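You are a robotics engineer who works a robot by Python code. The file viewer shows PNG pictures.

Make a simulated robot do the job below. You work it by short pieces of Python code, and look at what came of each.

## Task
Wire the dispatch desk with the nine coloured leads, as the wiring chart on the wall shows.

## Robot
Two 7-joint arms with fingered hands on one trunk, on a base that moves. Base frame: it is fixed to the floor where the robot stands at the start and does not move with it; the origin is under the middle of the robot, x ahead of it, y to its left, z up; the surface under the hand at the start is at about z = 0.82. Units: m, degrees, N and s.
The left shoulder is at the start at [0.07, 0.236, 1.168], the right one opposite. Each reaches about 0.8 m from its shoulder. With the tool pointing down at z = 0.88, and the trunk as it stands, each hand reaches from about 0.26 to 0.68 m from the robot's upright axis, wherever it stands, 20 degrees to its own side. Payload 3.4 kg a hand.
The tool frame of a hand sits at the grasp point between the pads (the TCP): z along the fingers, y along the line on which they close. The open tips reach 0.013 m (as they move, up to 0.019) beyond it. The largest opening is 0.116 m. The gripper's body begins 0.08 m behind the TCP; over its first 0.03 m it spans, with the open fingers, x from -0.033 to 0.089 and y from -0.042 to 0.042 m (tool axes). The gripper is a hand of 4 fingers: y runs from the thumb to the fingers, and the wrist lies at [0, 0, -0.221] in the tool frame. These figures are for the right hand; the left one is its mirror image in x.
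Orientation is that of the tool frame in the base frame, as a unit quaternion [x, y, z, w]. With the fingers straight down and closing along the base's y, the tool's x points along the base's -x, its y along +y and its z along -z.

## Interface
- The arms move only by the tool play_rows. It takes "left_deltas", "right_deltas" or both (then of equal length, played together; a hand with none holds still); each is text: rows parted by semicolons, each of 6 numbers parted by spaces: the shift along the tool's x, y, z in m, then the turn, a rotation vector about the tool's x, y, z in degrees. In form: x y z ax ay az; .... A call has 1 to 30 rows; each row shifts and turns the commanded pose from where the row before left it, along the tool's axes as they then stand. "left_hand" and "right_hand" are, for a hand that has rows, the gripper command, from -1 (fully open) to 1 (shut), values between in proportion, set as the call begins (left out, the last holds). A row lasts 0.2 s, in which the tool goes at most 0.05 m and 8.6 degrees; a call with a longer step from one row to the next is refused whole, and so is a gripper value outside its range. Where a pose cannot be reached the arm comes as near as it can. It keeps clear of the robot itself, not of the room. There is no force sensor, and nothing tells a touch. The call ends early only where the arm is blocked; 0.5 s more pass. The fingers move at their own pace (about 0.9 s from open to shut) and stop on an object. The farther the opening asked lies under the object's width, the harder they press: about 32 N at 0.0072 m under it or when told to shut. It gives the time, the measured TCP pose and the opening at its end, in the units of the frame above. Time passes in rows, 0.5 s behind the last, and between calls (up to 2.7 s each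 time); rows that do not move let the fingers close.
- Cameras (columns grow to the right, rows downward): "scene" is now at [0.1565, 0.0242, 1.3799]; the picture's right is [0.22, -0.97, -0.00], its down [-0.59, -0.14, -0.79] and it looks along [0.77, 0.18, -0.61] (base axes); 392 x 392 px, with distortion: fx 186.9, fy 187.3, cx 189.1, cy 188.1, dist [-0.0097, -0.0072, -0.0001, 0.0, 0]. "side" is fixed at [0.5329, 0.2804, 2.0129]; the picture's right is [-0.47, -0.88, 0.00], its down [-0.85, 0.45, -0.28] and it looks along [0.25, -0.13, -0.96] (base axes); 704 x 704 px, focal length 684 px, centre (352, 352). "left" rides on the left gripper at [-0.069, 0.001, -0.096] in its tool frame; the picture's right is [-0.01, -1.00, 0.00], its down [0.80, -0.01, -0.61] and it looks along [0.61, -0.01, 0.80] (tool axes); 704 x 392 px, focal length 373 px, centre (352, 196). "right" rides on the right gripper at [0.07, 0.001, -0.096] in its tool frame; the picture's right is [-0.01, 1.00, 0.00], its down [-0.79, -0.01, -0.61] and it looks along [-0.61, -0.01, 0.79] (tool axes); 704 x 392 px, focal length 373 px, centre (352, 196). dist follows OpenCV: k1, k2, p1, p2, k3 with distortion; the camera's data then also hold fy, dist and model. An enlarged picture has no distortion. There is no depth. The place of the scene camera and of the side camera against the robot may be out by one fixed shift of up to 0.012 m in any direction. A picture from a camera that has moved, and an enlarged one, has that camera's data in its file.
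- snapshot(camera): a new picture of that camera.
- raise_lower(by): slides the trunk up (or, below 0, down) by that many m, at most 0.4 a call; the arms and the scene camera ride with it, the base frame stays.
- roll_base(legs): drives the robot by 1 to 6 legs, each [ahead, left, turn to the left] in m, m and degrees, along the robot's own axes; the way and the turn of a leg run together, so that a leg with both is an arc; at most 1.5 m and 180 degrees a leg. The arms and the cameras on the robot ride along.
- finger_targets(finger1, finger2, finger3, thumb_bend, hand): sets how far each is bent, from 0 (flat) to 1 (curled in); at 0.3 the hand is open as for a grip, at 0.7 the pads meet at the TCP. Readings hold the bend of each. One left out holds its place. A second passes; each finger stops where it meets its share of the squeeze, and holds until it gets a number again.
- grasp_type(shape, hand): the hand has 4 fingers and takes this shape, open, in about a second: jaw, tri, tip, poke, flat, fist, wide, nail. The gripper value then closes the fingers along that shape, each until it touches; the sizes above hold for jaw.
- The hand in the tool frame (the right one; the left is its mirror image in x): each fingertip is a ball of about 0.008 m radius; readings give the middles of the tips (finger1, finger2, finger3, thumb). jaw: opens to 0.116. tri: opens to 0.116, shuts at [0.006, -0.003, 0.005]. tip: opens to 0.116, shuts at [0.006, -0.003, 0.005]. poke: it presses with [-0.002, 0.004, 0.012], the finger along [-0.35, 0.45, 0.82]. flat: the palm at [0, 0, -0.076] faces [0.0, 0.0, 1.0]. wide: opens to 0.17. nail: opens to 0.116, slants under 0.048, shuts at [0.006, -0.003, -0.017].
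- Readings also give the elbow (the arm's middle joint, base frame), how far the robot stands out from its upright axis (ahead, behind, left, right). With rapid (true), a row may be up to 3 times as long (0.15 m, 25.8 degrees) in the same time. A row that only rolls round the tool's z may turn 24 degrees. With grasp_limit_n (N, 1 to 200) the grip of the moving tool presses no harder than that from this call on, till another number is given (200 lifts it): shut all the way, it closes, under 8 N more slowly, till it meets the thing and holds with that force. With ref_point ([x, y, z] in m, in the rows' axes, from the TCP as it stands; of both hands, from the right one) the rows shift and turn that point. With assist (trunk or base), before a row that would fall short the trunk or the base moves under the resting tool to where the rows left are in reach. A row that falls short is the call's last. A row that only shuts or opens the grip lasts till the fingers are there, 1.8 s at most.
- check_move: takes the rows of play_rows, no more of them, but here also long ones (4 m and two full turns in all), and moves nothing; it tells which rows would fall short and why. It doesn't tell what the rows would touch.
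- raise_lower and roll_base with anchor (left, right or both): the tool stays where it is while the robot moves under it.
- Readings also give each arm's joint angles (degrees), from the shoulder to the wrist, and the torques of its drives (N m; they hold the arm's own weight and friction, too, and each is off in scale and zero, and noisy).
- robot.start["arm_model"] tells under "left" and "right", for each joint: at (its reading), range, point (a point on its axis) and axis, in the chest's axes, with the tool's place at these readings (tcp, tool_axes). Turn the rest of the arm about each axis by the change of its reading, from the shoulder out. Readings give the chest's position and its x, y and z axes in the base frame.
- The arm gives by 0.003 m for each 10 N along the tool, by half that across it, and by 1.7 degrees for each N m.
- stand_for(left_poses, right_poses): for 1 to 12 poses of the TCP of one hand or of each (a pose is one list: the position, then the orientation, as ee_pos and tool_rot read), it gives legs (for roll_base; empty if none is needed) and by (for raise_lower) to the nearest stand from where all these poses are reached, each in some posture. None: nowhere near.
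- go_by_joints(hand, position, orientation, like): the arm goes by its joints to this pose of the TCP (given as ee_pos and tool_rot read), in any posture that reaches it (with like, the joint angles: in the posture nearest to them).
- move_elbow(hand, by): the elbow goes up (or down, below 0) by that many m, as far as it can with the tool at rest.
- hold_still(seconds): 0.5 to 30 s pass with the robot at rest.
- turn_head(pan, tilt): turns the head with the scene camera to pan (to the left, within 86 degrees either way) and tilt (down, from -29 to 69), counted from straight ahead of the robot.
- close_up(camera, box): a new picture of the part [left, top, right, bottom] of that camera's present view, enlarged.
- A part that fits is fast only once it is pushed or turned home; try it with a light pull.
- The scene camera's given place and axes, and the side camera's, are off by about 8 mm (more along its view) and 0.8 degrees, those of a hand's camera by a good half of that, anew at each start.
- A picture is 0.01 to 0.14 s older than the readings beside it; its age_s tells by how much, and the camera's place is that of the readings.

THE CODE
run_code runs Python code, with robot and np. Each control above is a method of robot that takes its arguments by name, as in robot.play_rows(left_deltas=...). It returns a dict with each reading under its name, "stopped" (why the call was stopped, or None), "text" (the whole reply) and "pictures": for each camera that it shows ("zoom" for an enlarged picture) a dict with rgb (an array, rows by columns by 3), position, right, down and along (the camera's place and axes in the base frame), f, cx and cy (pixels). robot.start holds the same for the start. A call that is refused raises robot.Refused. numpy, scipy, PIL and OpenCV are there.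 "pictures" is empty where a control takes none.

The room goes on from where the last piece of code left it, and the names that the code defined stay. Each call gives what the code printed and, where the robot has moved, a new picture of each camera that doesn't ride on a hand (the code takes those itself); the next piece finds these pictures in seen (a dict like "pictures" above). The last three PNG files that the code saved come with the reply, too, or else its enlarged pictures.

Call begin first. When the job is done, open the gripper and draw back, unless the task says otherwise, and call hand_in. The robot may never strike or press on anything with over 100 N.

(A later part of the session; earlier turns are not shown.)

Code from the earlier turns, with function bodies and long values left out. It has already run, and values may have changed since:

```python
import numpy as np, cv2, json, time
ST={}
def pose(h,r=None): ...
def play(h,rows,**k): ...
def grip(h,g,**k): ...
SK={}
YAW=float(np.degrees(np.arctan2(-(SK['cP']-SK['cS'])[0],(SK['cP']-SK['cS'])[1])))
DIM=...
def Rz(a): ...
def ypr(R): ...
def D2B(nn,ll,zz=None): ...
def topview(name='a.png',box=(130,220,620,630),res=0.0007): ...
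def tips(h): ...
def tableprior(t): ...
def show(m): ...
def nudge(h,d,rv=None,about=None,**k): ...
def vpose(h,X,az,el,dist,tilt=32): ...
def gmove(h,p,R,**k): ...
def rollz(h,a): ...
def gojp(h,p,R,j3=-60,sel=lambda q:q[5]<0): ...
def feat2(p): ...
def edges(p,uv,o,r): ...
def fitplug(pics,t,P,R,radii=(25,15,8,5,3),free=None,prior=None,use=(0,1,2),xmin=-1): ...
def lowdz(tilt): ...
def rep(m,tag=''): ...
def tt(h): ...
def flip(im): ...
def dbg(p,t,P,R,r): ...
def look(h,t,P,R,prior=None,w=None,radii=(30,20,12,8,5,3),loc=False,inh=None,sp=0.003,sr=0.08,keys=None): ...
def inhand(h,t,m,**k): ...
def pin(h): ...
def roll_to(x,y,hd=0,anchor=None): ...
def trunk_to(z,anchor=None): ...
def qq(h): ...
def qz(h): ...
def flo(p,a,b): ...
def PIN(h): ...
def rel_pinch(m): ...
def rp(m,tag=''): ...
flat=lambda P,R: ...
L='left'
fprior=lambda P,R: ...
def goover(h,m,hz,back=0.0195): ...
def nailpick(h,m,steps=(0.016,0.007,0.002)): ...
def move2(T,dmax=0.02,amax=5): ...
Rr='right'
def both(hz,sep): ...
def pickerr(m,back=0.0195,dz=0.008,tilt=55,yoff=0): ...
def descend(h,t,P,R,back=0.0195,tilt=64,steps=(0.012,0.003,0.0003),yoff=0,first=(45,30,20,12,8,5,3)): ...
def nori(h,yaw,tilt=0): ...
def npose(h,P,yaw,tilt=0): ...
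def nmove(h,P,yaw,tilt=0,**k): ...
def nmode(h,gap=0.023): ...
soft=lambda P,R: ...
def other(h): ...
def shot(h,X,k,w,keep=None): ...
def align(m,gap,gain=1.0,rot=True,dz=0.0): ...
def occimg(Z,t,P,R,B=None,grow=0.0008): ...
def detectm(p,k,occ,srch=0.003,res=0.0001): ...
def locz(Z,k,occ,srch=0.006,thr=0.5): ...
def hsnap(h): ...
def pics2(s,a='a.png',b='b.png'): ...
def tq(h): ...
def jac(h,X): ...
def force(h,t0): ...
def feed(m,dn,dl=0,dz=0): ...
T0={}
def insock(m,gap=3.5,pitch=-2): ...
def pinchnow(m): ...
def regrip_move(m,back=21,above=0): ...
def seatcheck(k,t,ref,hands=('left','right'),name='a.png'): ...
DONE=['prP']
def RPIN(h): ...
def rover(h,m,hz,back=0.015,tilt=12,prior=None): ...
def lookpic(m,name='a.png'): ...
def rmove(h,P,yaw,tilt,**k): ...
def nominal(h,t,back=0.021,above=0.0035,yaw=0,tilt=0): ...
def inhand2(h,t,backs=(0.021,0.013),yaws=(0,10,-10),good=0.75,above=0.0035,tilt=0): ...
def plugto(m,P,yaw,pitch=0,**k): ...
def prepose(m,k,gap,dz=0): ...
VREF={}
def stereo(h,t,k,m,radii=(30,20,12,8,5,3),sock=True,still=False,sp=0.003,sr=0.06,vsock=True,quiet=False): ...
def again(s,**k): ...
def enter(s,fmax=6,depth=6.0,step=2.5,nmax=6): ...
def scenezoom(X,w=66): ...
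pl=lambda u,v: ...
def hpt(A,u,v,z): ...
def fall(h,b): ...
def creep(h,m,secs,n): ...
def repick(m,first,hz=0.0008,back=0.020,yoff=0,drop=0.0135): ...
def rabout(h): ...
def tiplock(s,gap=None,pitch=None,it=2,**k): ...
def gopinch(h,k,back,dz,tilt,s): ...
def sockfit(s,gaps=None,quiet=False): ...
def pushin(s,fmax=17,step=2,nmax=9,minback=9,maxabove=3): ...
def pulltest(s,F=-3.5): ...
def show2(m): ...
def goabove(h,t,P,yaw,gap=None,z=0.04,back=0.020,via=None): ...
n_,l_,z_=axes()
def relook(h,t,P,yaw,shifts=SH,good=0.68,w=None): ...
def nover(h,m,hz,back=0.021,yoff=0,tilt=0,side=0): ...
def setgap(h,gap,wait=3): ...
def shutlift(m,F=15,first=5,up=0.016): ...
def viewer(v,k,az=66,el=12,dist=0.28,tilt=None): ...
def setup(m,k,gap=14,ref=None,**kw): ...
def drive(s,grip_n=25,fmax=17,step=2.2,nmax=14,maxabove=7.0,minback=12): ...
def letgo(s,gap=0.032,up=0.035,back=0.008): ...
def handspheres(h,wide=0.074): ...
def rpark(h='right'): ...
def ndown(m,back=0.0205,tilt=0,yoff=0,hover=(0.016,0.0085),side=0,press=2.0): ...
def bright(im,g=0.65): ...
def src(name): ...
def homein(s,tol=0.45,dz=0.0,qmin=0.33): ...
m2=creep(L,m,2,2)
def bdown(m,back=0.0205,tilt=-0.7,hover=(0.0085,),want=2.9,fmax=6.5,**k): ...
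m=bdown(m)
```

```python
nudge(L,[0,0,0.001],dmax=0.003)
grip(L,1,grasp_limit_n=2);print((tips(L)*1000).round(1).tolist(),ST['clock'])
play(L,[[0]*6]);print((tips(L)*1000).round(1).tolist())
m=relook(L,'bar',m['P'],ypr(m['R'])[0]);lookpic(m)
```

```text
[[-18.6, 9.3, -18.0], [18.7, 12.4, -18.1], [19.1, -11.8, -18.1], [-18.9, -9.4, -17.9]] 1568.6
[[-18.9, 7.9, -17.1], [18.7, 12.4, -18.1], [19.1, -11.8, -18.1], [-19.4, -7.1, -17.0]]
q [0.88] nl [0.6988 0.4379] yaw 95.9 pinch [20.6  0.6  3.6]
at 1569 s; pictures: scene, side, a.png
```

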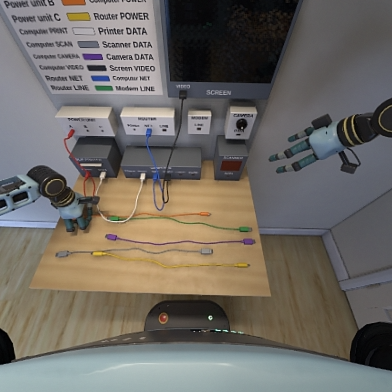

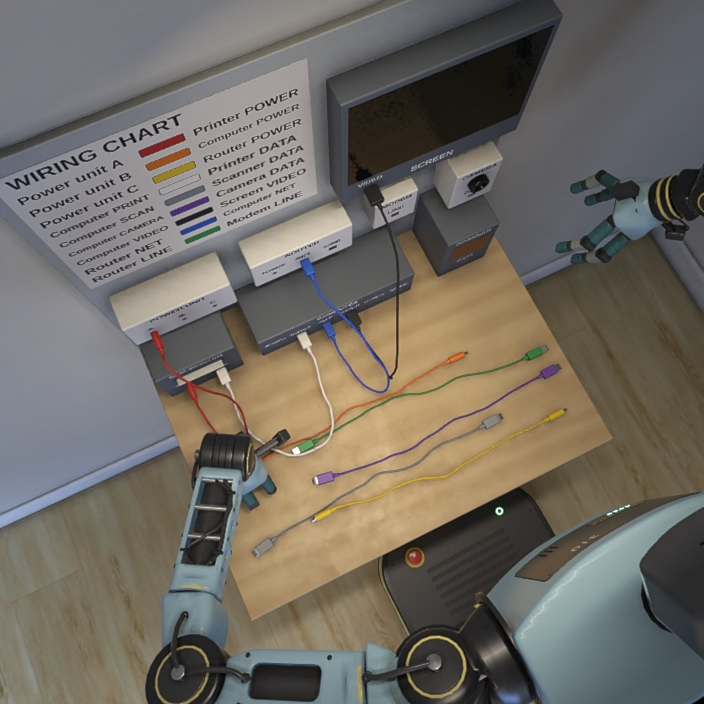

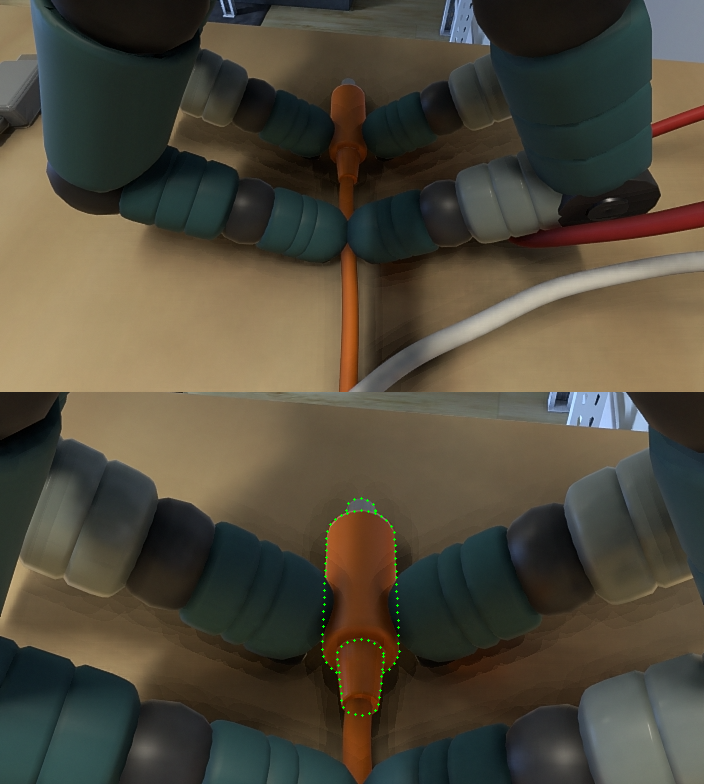

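```python
nudge(L,[0,0,0.008],dmax=0.008);print((tips(L)*1000).round(1).tolist())
m=inhand(L,'bar',m);print(m['q'],rel_pinch(m))
nudge(L,[0,0,0.008],dmax=0.008);print((tips(L)*1000).round(1).tolist())
m=inhand(L,'bar',m);print(m['q'],rel_pinch(m),ypr(m['R']));lookpic(m)
```

```text
[[-18.9, 7.9, -17.1], [19.8, 11.6, -16.9], [19.1, -12.4, -16.8], [-19.4, -7.1, -17.0]]
[0.79] [20.96 -0.16  3.67]
[[-18.9, 7.9, -17.1], [19.8, 11.6, -16.9], [19.1, -12.4, -16.8], [-19.4, -7.1, -17.0]]
[0.85] [21.   -0.15  3.78] [96.09  2.05  0.11]
at 1572 s; pictures: scene, side, a.png
```

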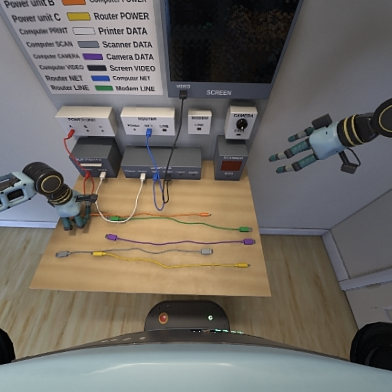

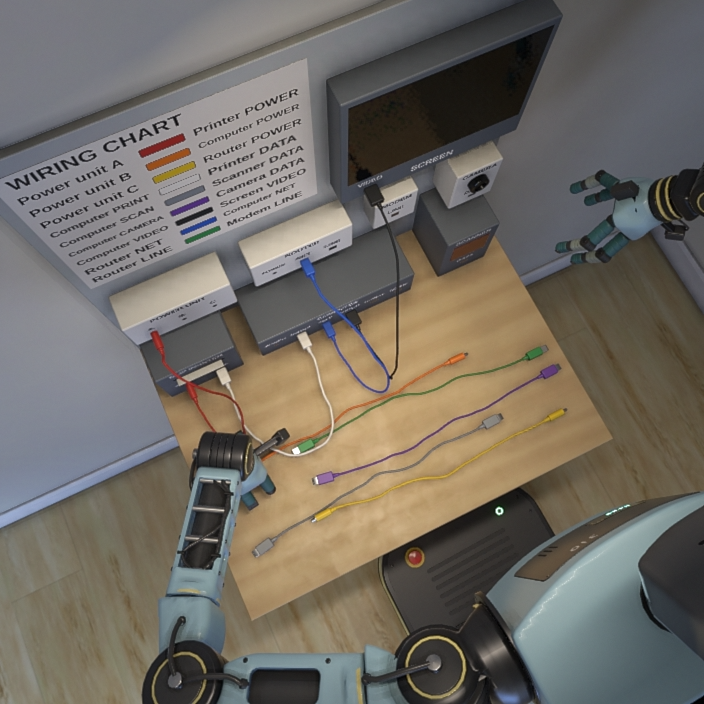

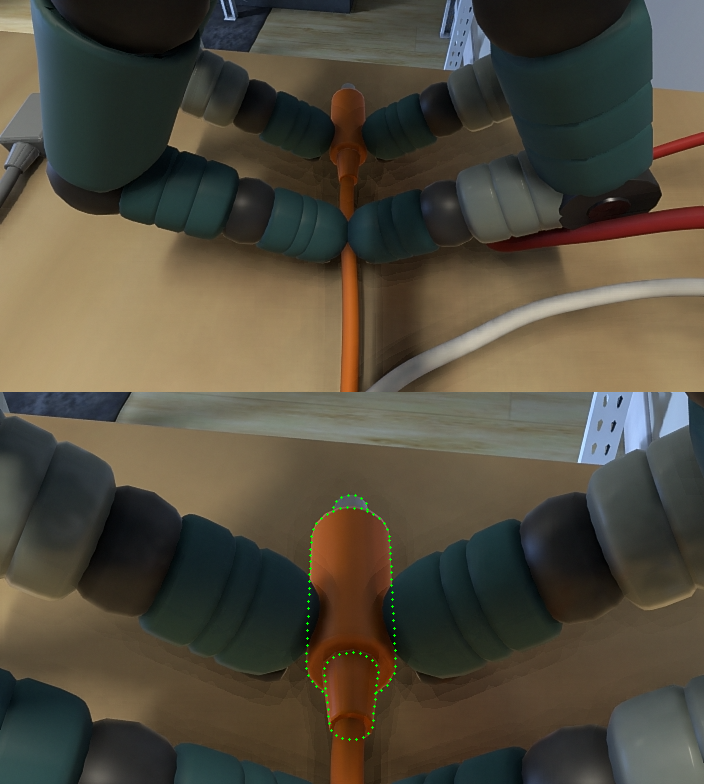

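```python
plugto(m,D2B(0.685,0.425,0.89),97,pitch=0,quiet=True,dmax=0.02)
plugto(m,D2B(0.60,0.38,0.93),100,quiet=True,dmax=0.025)
m=inhand(L,'bar',m);print(m['q'],rel_pinch(m),ypr(m['R']));lookpic(m);topview('b.png')
```

```text
[0.86] [22.14 -0.17  4.75] [99.9   0.37 -0.17]
at 1578 s; pictures: scene, side, a.png, b.png
```

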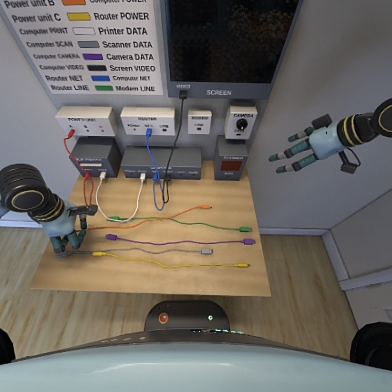

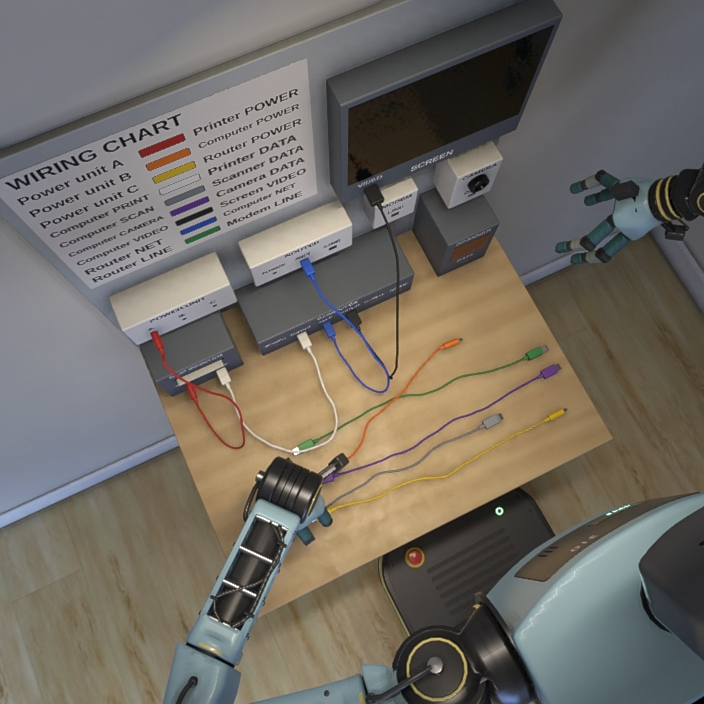

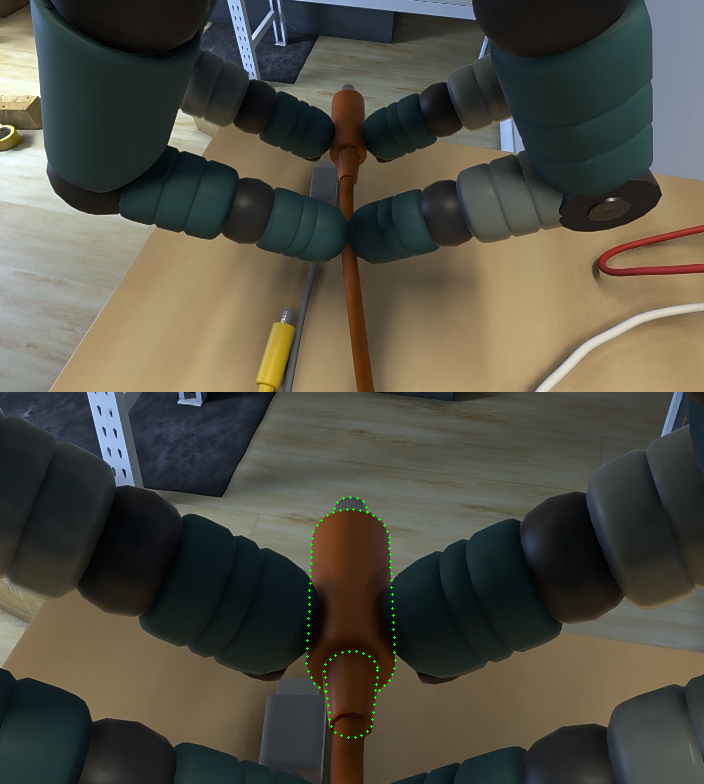

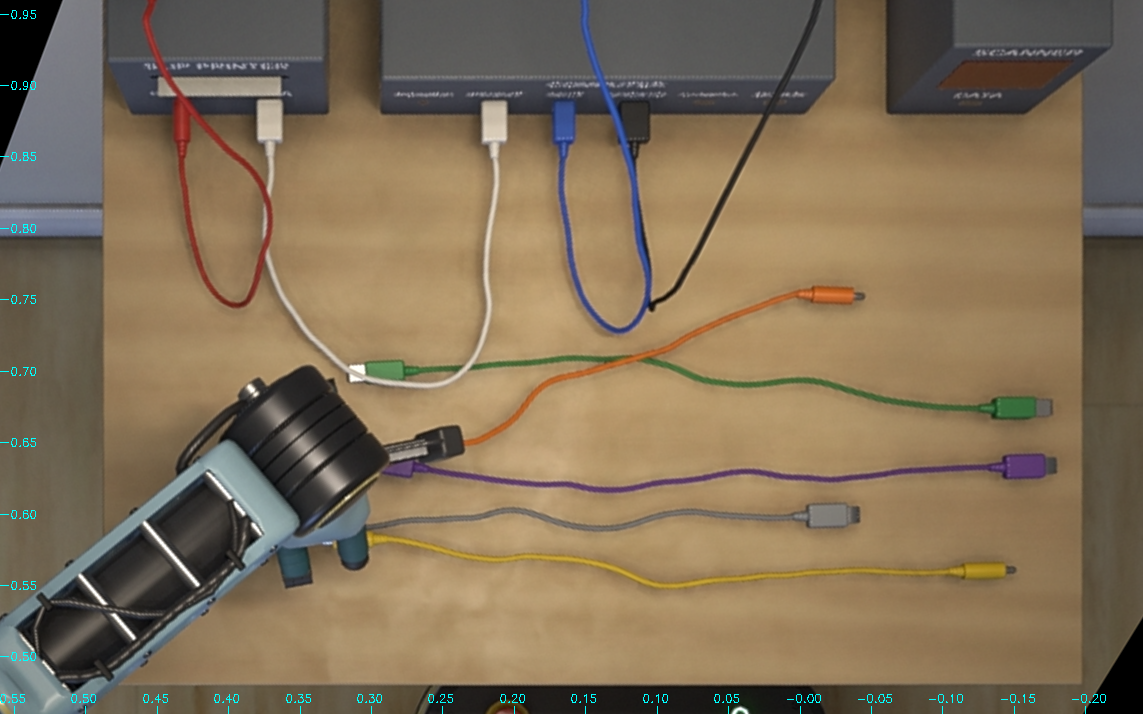

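```python
plugto(m,D2B(0.69,0.35,0.96),55,quiet=True,dmax=0.03)
plugto(m,D2B(0.78,0.31,0.93),15,quiet=True,dmax=0.03)
plugto(m,D2B(0.835,0.275,0.875),YAW,dmax=0.025)
m=inhand(L,'bar',m);print(m['q'],rel_pinch(m),ypr(m['R']))
s=setup(m,'cP',gap=14,ref='cC',az=68,el=13,dist=0.36)
pics2(s)
```

```text
left err mm [-1.6  1.8  0.1] deg [ 0.2  0.1 -0. ] q [68, 44, -86, 86, 74, -76, -51] elbow [0.56 0.42 1.16]
[0.86] [22.35  0.07  5.92] [-2.37  0.55 -0.03]
viewer [0.785 0.038 0.892] [(34.4, 'computer', 0), (49.0, 'table', 2)]
left [-0.4 -0.2  0.9] [ 0.2 -0.3 -0.1] [66, 38, -86, 76, 73, -73, -53]
right [-1.8 -1.  -0.4] [ 0.2 -0.   0.2] [51, 34, -70, 96, 66, -56, -104]
q [0.75, 0.87] sock 0.87 False True tip [-12.8  -1.3  -0.6] ypr [ 0.2  0.8 -0.2] pinch [21.4  0.1  4.9]
at 1588 s; pictures: scene, side, a.png, b.png
```

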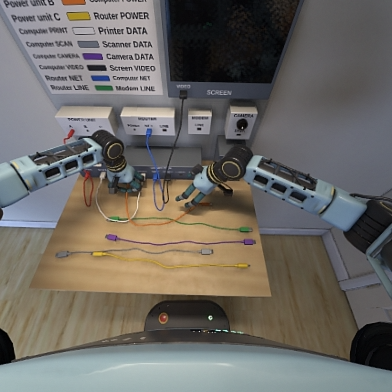

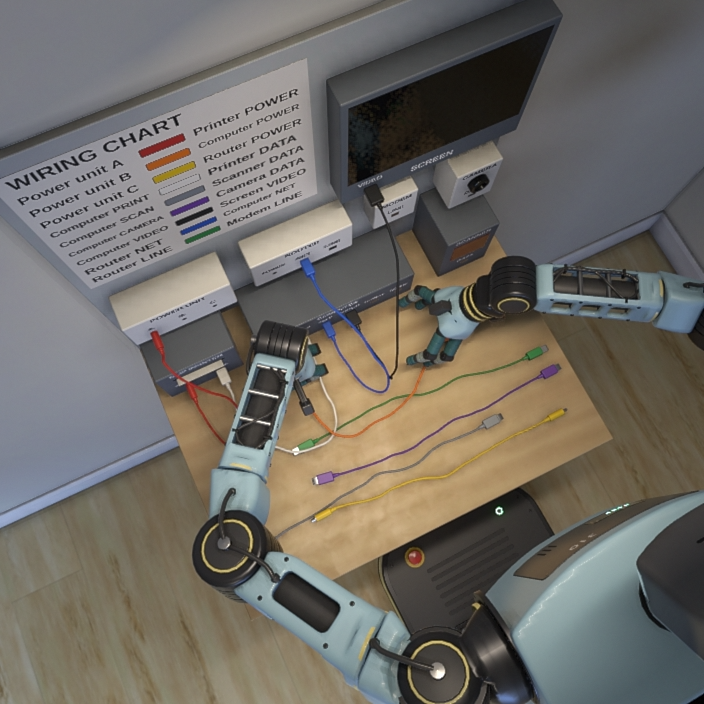

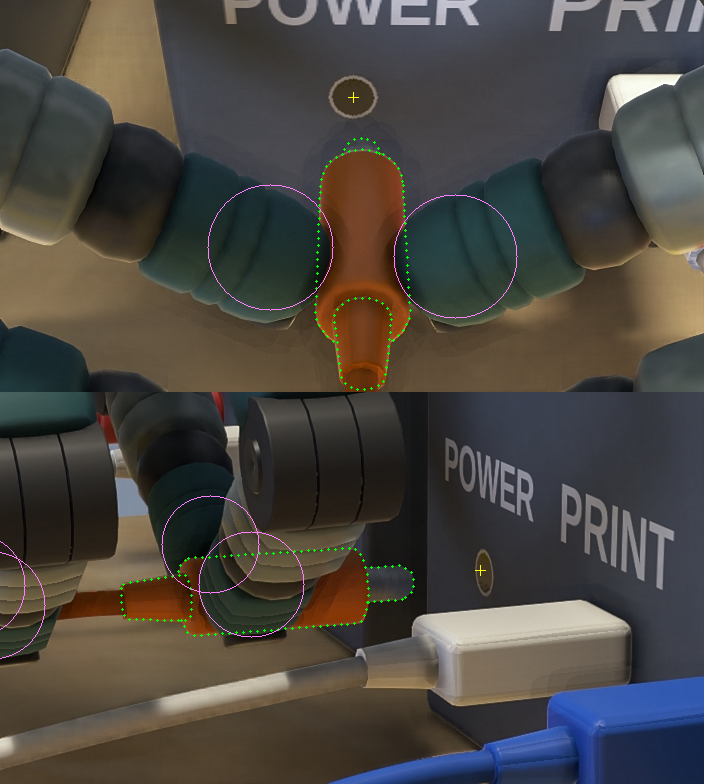

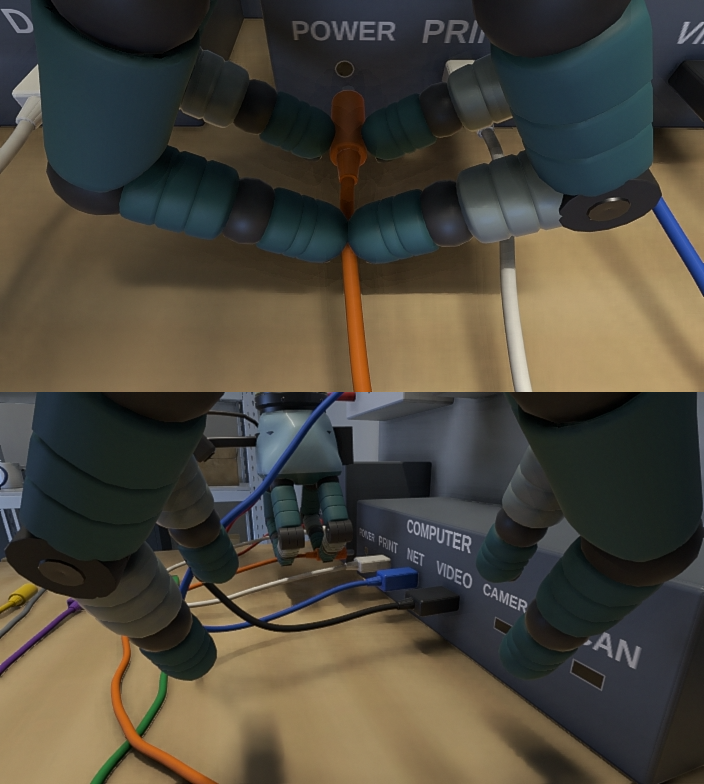

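```python
VREF['cP']='cS'
T=viewer(Rr,'cP',az=67,el=15,dist=0.36);gmove(Rr,*T,dmax=0.015,quiet=True)
s=stereo(L,'bar','cP',{k:s[k] for k in ('Pt','Rt','t','h')},radii=(30,20,12,8,5,3))
try:
    if s['Zv']['ok']: s=homein(s)
finally: pics2(s,b=None)
```

```text
viewer [0.781 0.042 0.902] [(40.8, 'computer', 0), (59.1, 'table', 2)]
q [0.77, 0.91] sock 0.87 0.82 True tip [-13.3  -1.2  -0.3] ypr [ 0.2  0.9 -0.1] pinch [20.8  0.   4.6]
q [0.75, 0.87] sock 0.86 0.81 True tip [-8.2  0.2  1. ] ypr [-0.2 -0.4 -0.1] pinch [20.4  0.1  4.2]
q [0.76, 0.86] sock 0.69 0.8 True tip [-3.1 -0.1  0.2] ypr [-0.2 -0.4 -0.1] pinch [21.   0.1  4.6]
at 1591 s; pictures: scene, side, a.png
```

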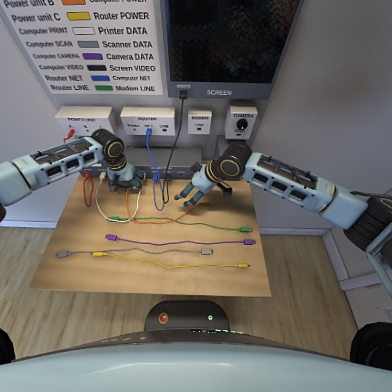

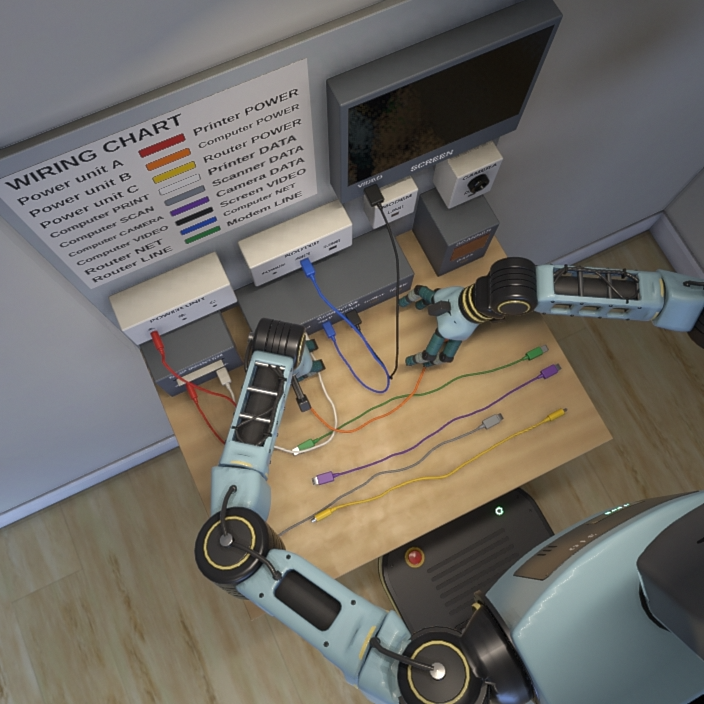

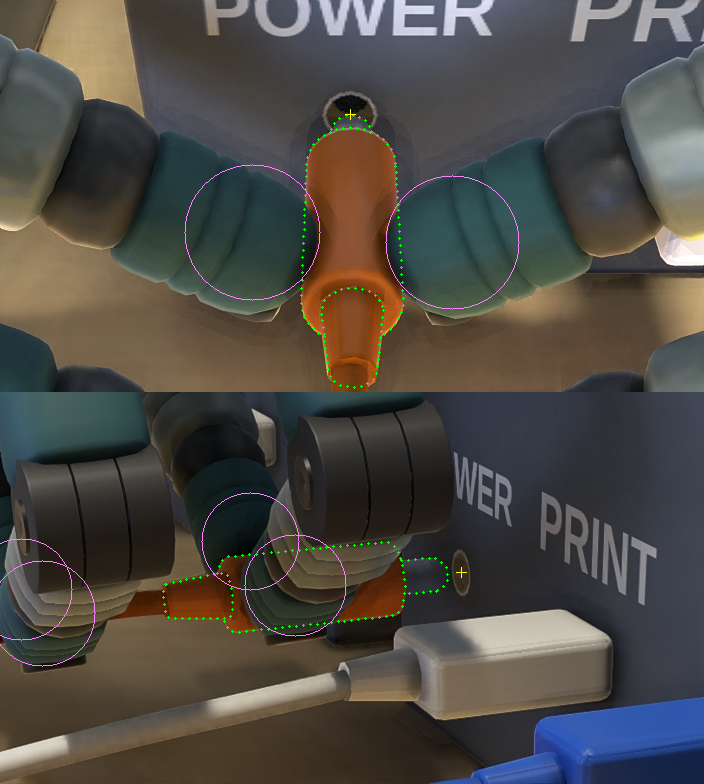

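```python
def benter(s,fmax=4.8,deep=4.2,gn=5):
    h=s['h'];T0[h]=tq(h);firm=False
    for i in range(10):
        out=s['tip'][0]<-0.3 and s['Z']['ok'];F=force(h,T0[h])
        if not firm and s['tip'][0]>-1.3: play(h,[[0]*6],grasp_limit_n=gn);firm=True
        dl,dz=(-0.6*s['tip'][1],-0.6*s['tip'][2]) if out else (0,0)
        feed(s,2.0,dl,dz);F=force(h,T0[h])
        s=again(s,vsock=False) if s['tip'][0]+2<0.8 and F[0]<2 else sockfit(s)
        globals()['s']=s;r=rel_pinch(s)
        if F[0]>fmax or s['tip'][0]>deep: break
        if min(s['q'])>0.45 and (r[0]<15 or r[2]>7): print('SLIP');break
    return s
s=benter(s);pics2(s,b=None)
```

```text
fed 2.0 moved [ 1.3 -0.8 -0.1] F [-1.1 -0.1  1.8]
q [0.76, 0.84] sock 0.61 False True tip [-2.2  0.3  0.2] ypr [-0.2 -0.5 -0.3] pinch [20.9  0.1  4.5]
  fed 2.0 moved [ 2.3 -0.6 -1.6] F [ 0.4 -0.  -0.2]
q [0.85, 0.62] sock False False True tip [-0.7  0.2 -0.2] ypr [ 0.6 -1.1 -0.2] pinch [20.8  0.1  4.4]
  fed 2.0 moved [1.  0.7 1.3] F [ 1.3 -0.3  1.2]
q [0.73, 0.73] depth 1.4 ypr [ 1.4 -0.4 -0. ] pinch [21.  -0.   5.5] adc [ 0.   1.5 -0.8]
  fed 2.0 moved [2.1 0.2 0.4] F [3.  0.  1.3]
q [0.76, 0.82] depth 2.4 ypr [ 0.5 -0.2  0. ] pinch [20.6 -0.   5.2] adc [ 0.2  1.7 -0.9]
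  fed 2.0 moved [1.1 0.3 0.3] F [ 6.4  0.2 -0.1]
q [0.75, 0.84] depth 3.8 ypr [ 0.9 -0.5 -0. ] pinch [19.9 -0.   4.8] adc [-1.7  1.9 -1. ]
at 1594 s; pictures: scene, side, a.png
```

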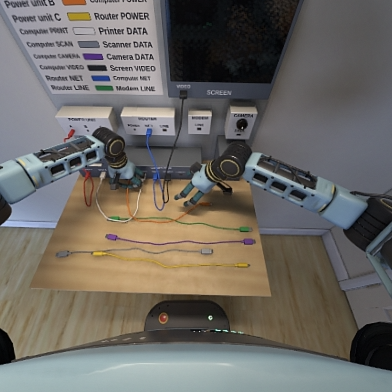

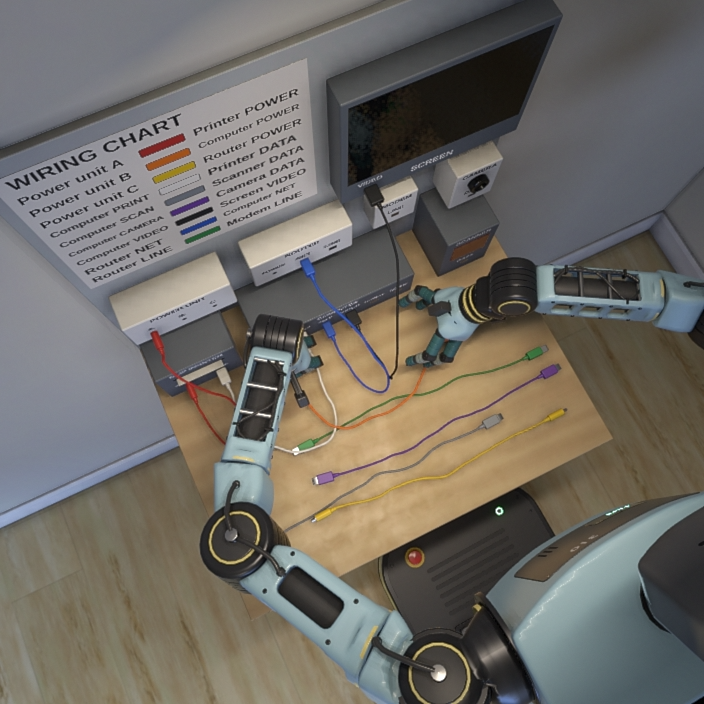

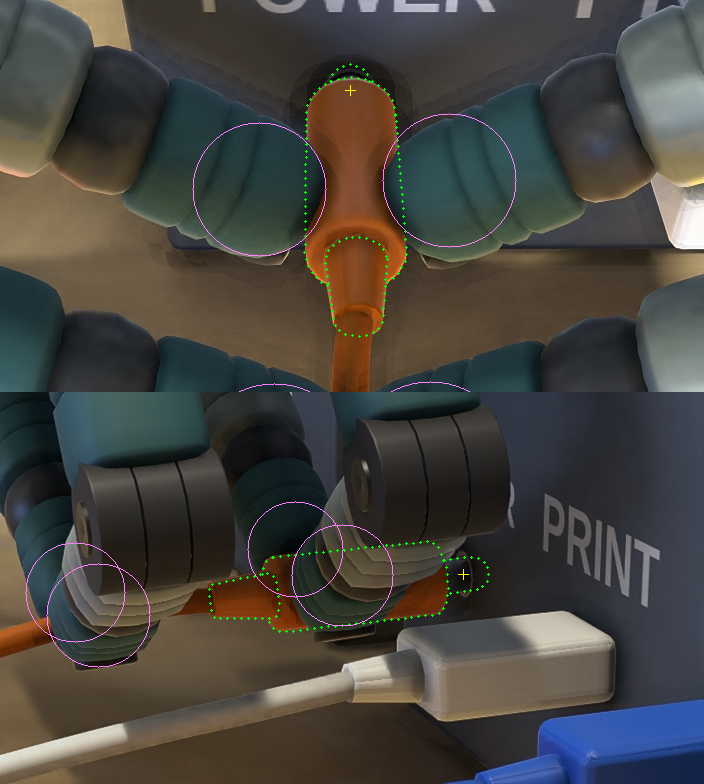

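```python
feed(s,-2.5)
setgap(L,0.022)
s=sockfit(s)
regrip_move(s,20.5,-2)
s=sockfit(s);pics2(s,b=None)
```

```text
fed -2.5 moved [-0.3  0.2  0.1] F [1.9 0.1 1.9]
q [0.82, 0.82] depth 3.9 ypr [ 1.3 -0.8 -0. ] pinch [20.6 -0.5  5.4] adc [-2.   1.9 -0.8]
  regrip move [ 0.2 -0.6 -7.4]
q [0.84, 0.84] depth 3.8 ypr [ 1.2 -0.8 -0. ] pinch [20.5 -0.4 -0.9] adc [-1.1  2.8  0.2]
at 1598 s; pictures: scene, side, a.png
```

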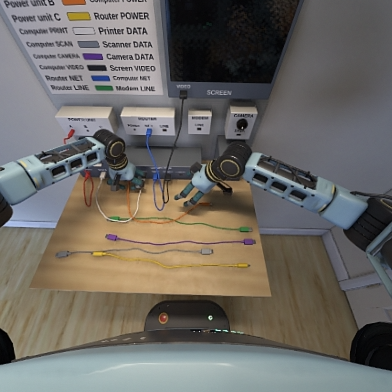

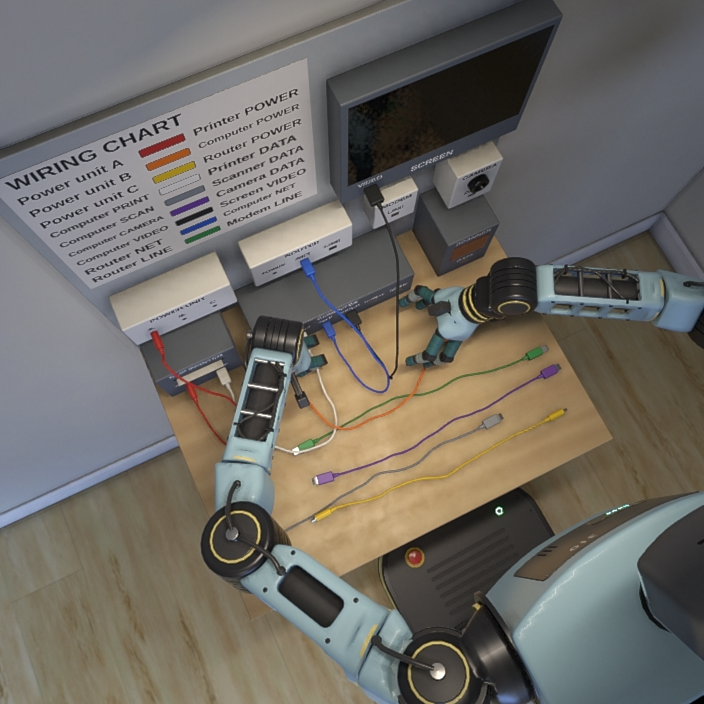

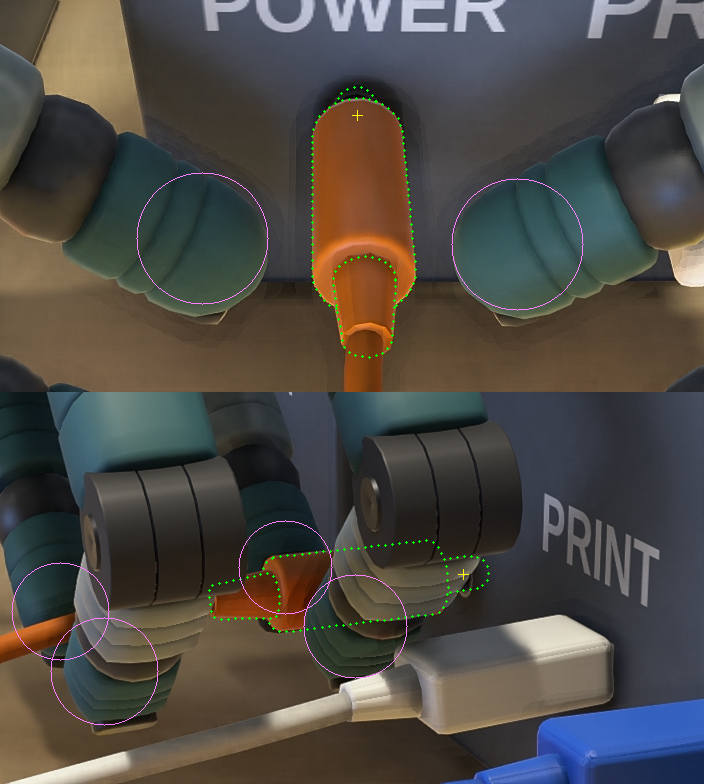

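```python
T0[L]=tq(L)
grip(L,1,grasp_limit_n=25);play(L,[[0]*6])
s=sockfit(s);print(force(L,T0[L]),(tips(L)*1000).round(1).tolist());pics2(s,b=None)
```

```text
q [0.82, 0.36] depth 5.4 ypr [-0.1  0.   0. ] pinch [20.8 -0.2 -2.6] adc [ 0.7  1.3 -0.7]
[-0.9 -0.1  5.3] [[-18.3, 7.2, -18.1], [19.0, 9.1, -18.8], [18.6, -11.4, -18.2], [-18.6, -5.5, -18.2]]
at 1600 s; pictures: scene, side, a.png
```

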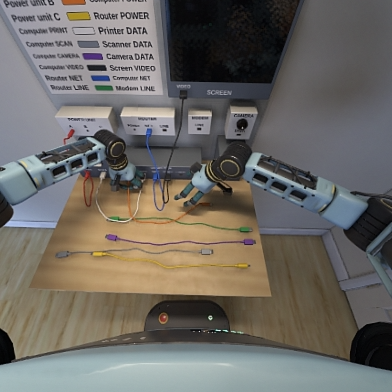

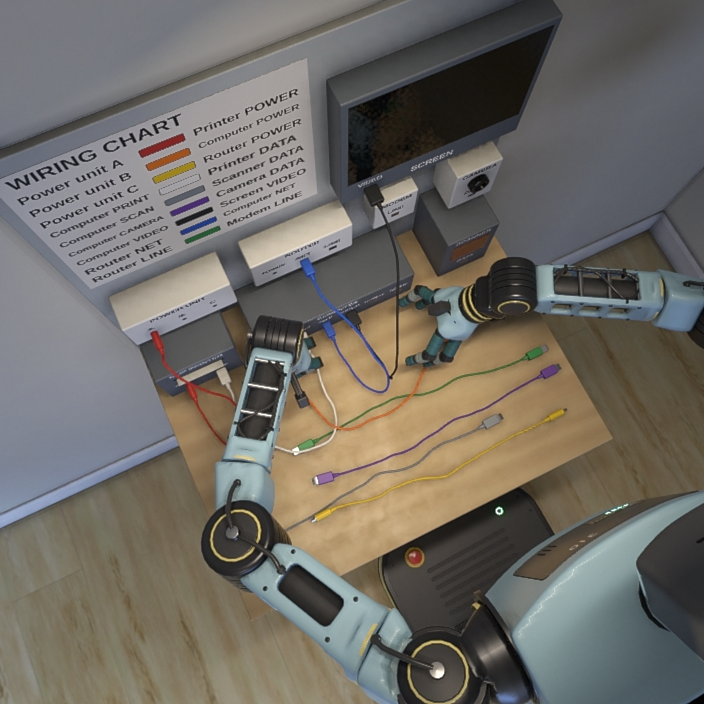

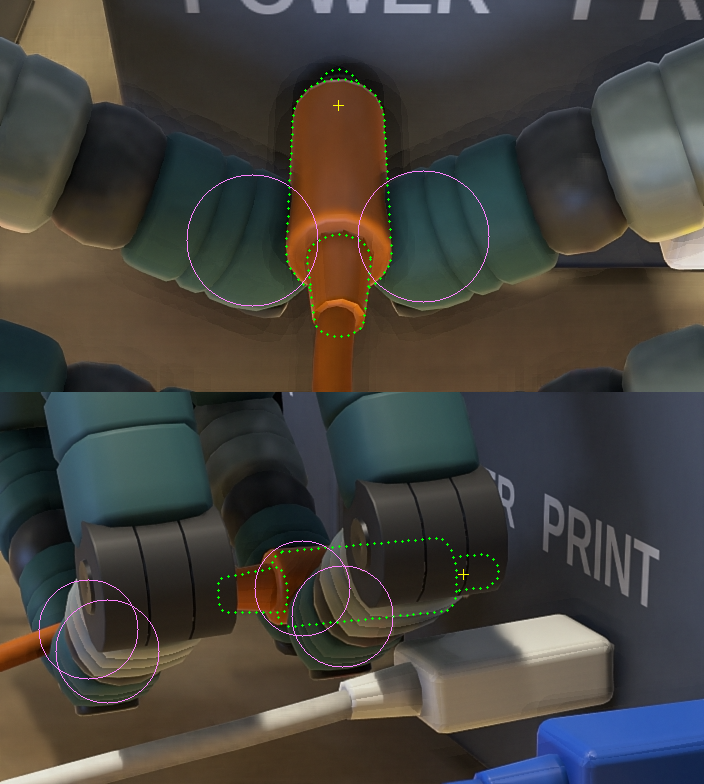

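```python
T0[L]=tq(L)
s=pushin(s,fmax=15);pics2(s,b=None)
```

```text
fed 2 moved [ 0.2  0.1 -0.1] F [ 2.8  0.6 -1.1]
q [0.81, 0.5] depth 3.4 ypr [-0.3  0.6 -0. ] pinch [20.1 -0.3 -3.2] adc [-0.7  1.3 -0.9]
  fed 2 moved [ 0.2 -1.9 -0.8] F [ 8.  -0.2 -0.7]
q [0.82, 0.54] depth 4.1 ypr [0.3 0.  0. ] pinch [19.8 -0.2 -3.2] adc [-0.9  2.1  0. ]
  fed 2 moved [2.  0.2 1. ] F [ 9.  -0.5  1.7]
q [0.82, 0.52] depth 4.7 ypr [0.9 0.7 0. ] pinch [19.6 -0.2 -3.3] adc [-1.   1.8  0.2]
  fed 2 moved [ 2.1  1.2 -0.1] F [ 9.2 -0.6 -0. ]
q [0.8, 0.42] depth 7.4 ypr [0.1 0.3 0. ] pinch [19.6 -0.2 -3.3] adc [ 0.   0.6 -1.2]
  fed 2 moved [ 1.6  0.9 -1.3] F [10.6 -0.7 -0.7]
q [0.82, 0.68] depth 9.2 ypr [0.1 0.5 0. ] pinch [19.6 -0.2 -3.2] adc [-1.6  2.   0.2]
  fed 2 moved [ 0.2  0.1 -0. ] F [13.9 -0.5 -0.4]
q [0.79, 0.38] depth 9.0 ypr [0.1 0.1 0. ] pinch [19.4 -0.2 -3.1] adc [-1.9  1.9  0.2]
  fed 2 moved [ 0.6 -1.4  0.3] F [19.6  0.1  2. ]
q [0.8, 0.56] depth 9.1 ypr [0.1 0.5 0. ] pinch [18.7  0.5 -3.5] adc [-1.4  0.4 -1.4]
at 1605 s; pictures: scene, side, a.png
```

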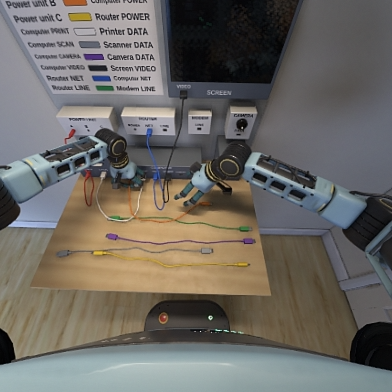

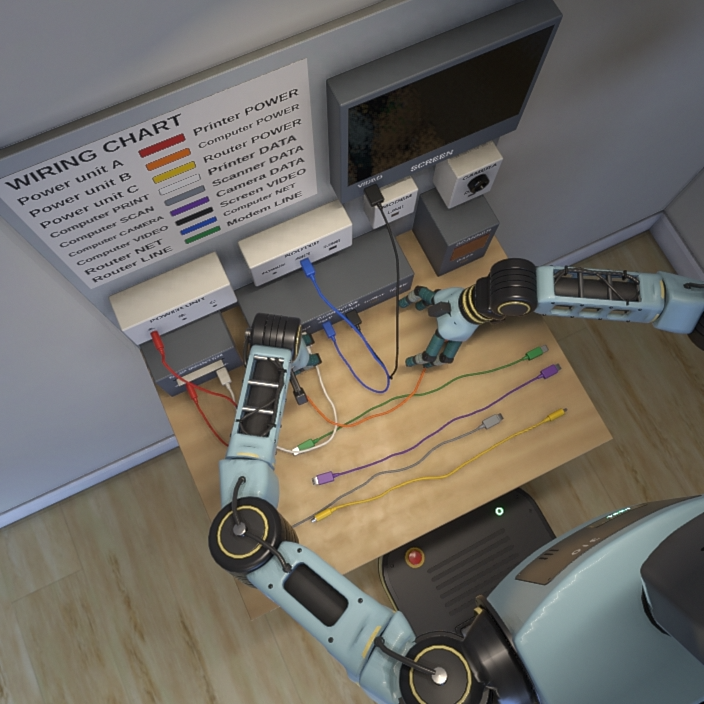

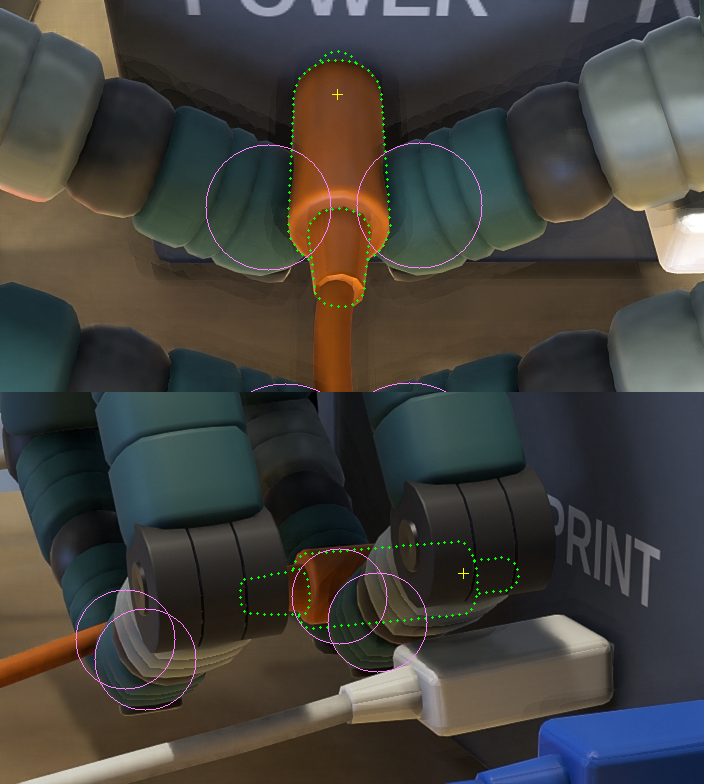

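```python
s=pulltest(s,F=-3)
if s['tip'][0]>8.2:
    feed(s,1.0)
    grip(L,1-2*0.015/0.116,grasp_limit_n=200)
    print((tips(L)*1000).round(1).tolist())
    nudge(L,[0,0,0.008],dmax=0.003)
    s=letgo(s,gap=0.022,up=0.03,back=0.008)
pics2(s)
```

```text
fed -3.5 moved [-0.4 -0.2 -0. ] F [11.7 -0.7  2.1]
  fed -3.5 moved [-0.9  0.4  0.3] F [3.1 0.1 2.2]
  fed -2 moved [-0.4 -0.2  0.2] F [-1.8 -0.6  1. ]
  fed -2 moved [0.9 0.2 0.6] F [-7.  -0.6 -0.5]
q [0.79, 0.5] depth 8.4 ypr [0.3 1.5 0. ] pinch [20.5  0.2 -3.4] adc [-0.9  1.  -0.7]
  fed 1.5 moved [ 0.1 -0.3 -0. ] F [-3.6 -0.9 -0.9]
  fed 1.0 moved [0.2 0.2 0. ] F [-0.5  0.3 -1.3]
[[-18.9, 15.8, -16.6], [19.3, 16.3, -17.8], [18.4, -16.2, -16.7], [-18.9, -15.3, -16.6]]
q [0.83, 0.95] depth 9.7 ypr [0.1 0.7 0. ] pinch [29.2  1.7 34.1] adc [-0.5  0.7 -0.1]
at 1613 s; pictures: scene, side, a.png, b.png
```

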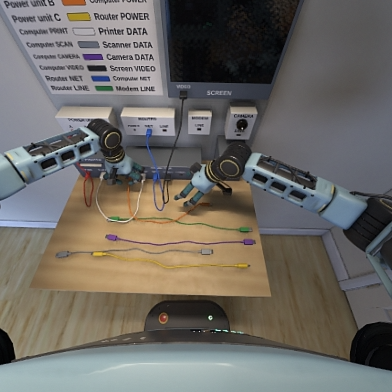

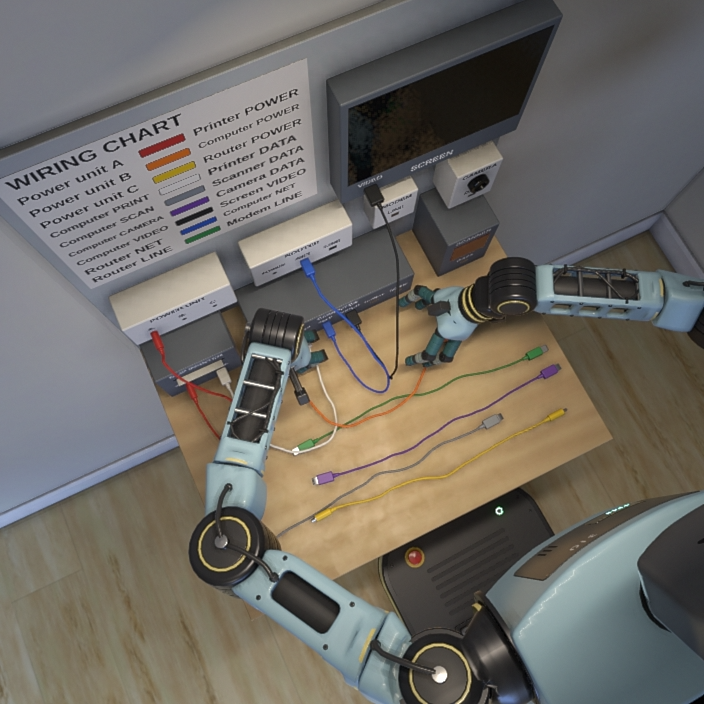

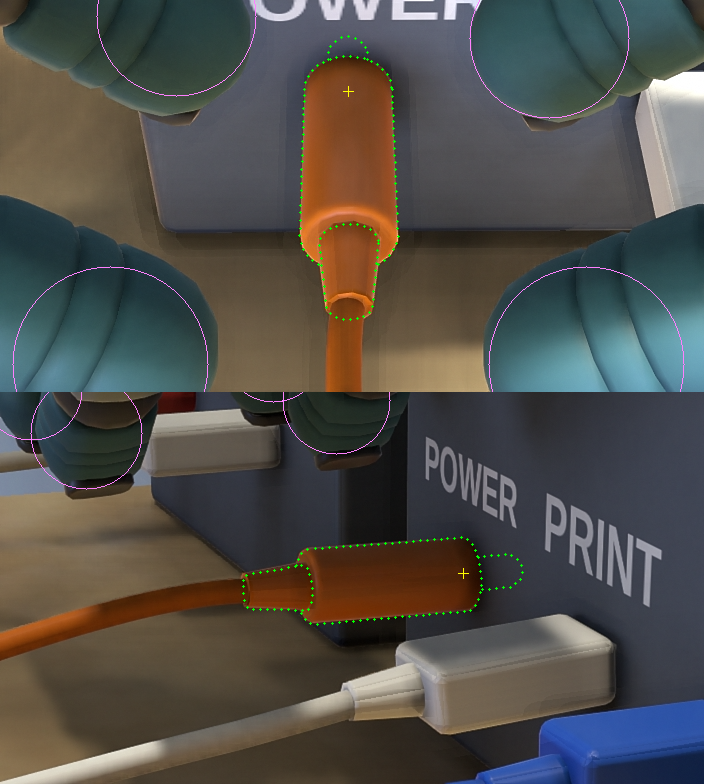

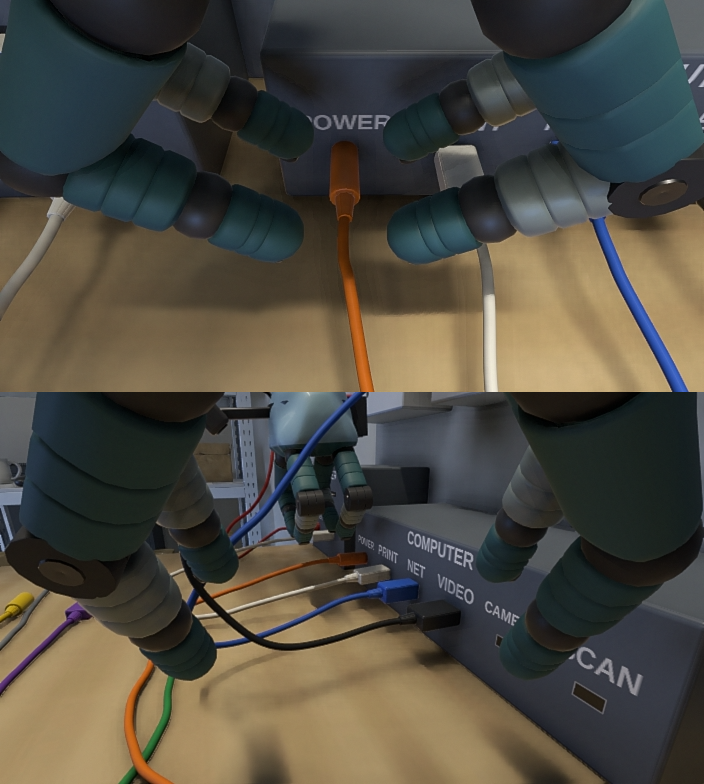

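```python
DONE.append('cP')
r=seatcheck('cPr','usb','cS',hands=('right',),name='a.png')
r=seatcheck('cN','rj','cS',hands=('right',),name='b.png')
```

```text
right ref 0.69 q [0.8] shoulder n/l/z [ 0.03 -0.17 -0.42] [ 1.  -3.8  0.2]
right ref 0.69 q [0.9] shoulder n/l/z [ 0.4   0.24 -0.06] [-1.1 -0.6 -0.6]
at 1613 s; pictures: a.png, b.png
```

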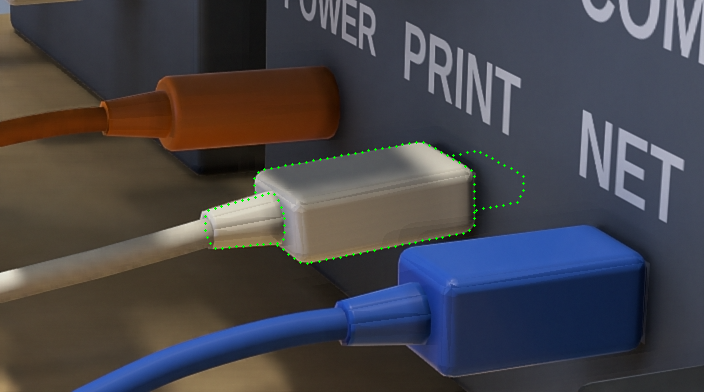

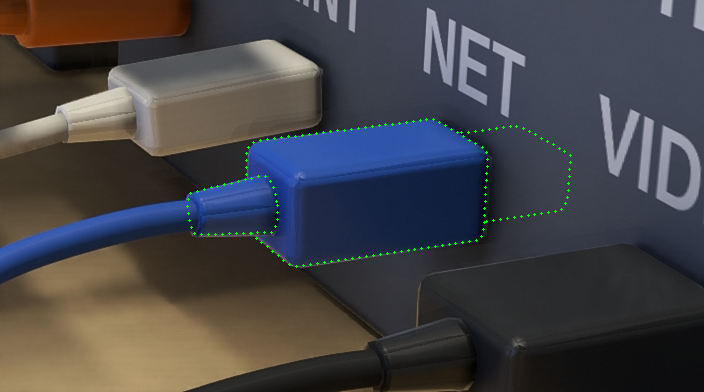

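```python
def sfor(s,k,t,ref):
    VREF[k]=ref;o=dict(s);o.update(k=k,t=t,tip=np.array([DIM[t][4],0,0.]),ang=np.zeros(3))
    p,R=pose(s['h']);o['Pt']=R.T@(SK[k]-p);o['Rt']=R.T@Rz(YAW);return o
setgap(L,0.024)
nmove(L,SK['cPr']-0.021*n_+[0,0,0.03],YAW,quiet=True,dmax=0.015)
nmove(L,SK['cPr']-0.021*n_+[0,0,0.014],YAW,quiet=True,dmax=0.01)
s=sfor(s,'cPr','usb','cS');s['ang'][1]=-3.5;s=sockfit(s)
if min(s['q'])>0.5:
    regrip_move(s,20.5,2.2);s=sockfit(s)
pics2(s,b=None)
```

```text
q [0.89, 0.77] depth 9.4 ypr [ 0.7 -2.4 -0.1] pinch [18.6  1.2 13.4] adc [ 1.8  0.5 -2. ]
  regrip move [ -1.3   1.3 -11.3]
q [0.89, 0.86] depth 9.3 ypr [ 0.7 -2.6 -0.1] pinch [20.1  0.   2.8] adc [ 0.5  0.2 -0.9]
at 1618 s; pictures: scene, side, a.png
```

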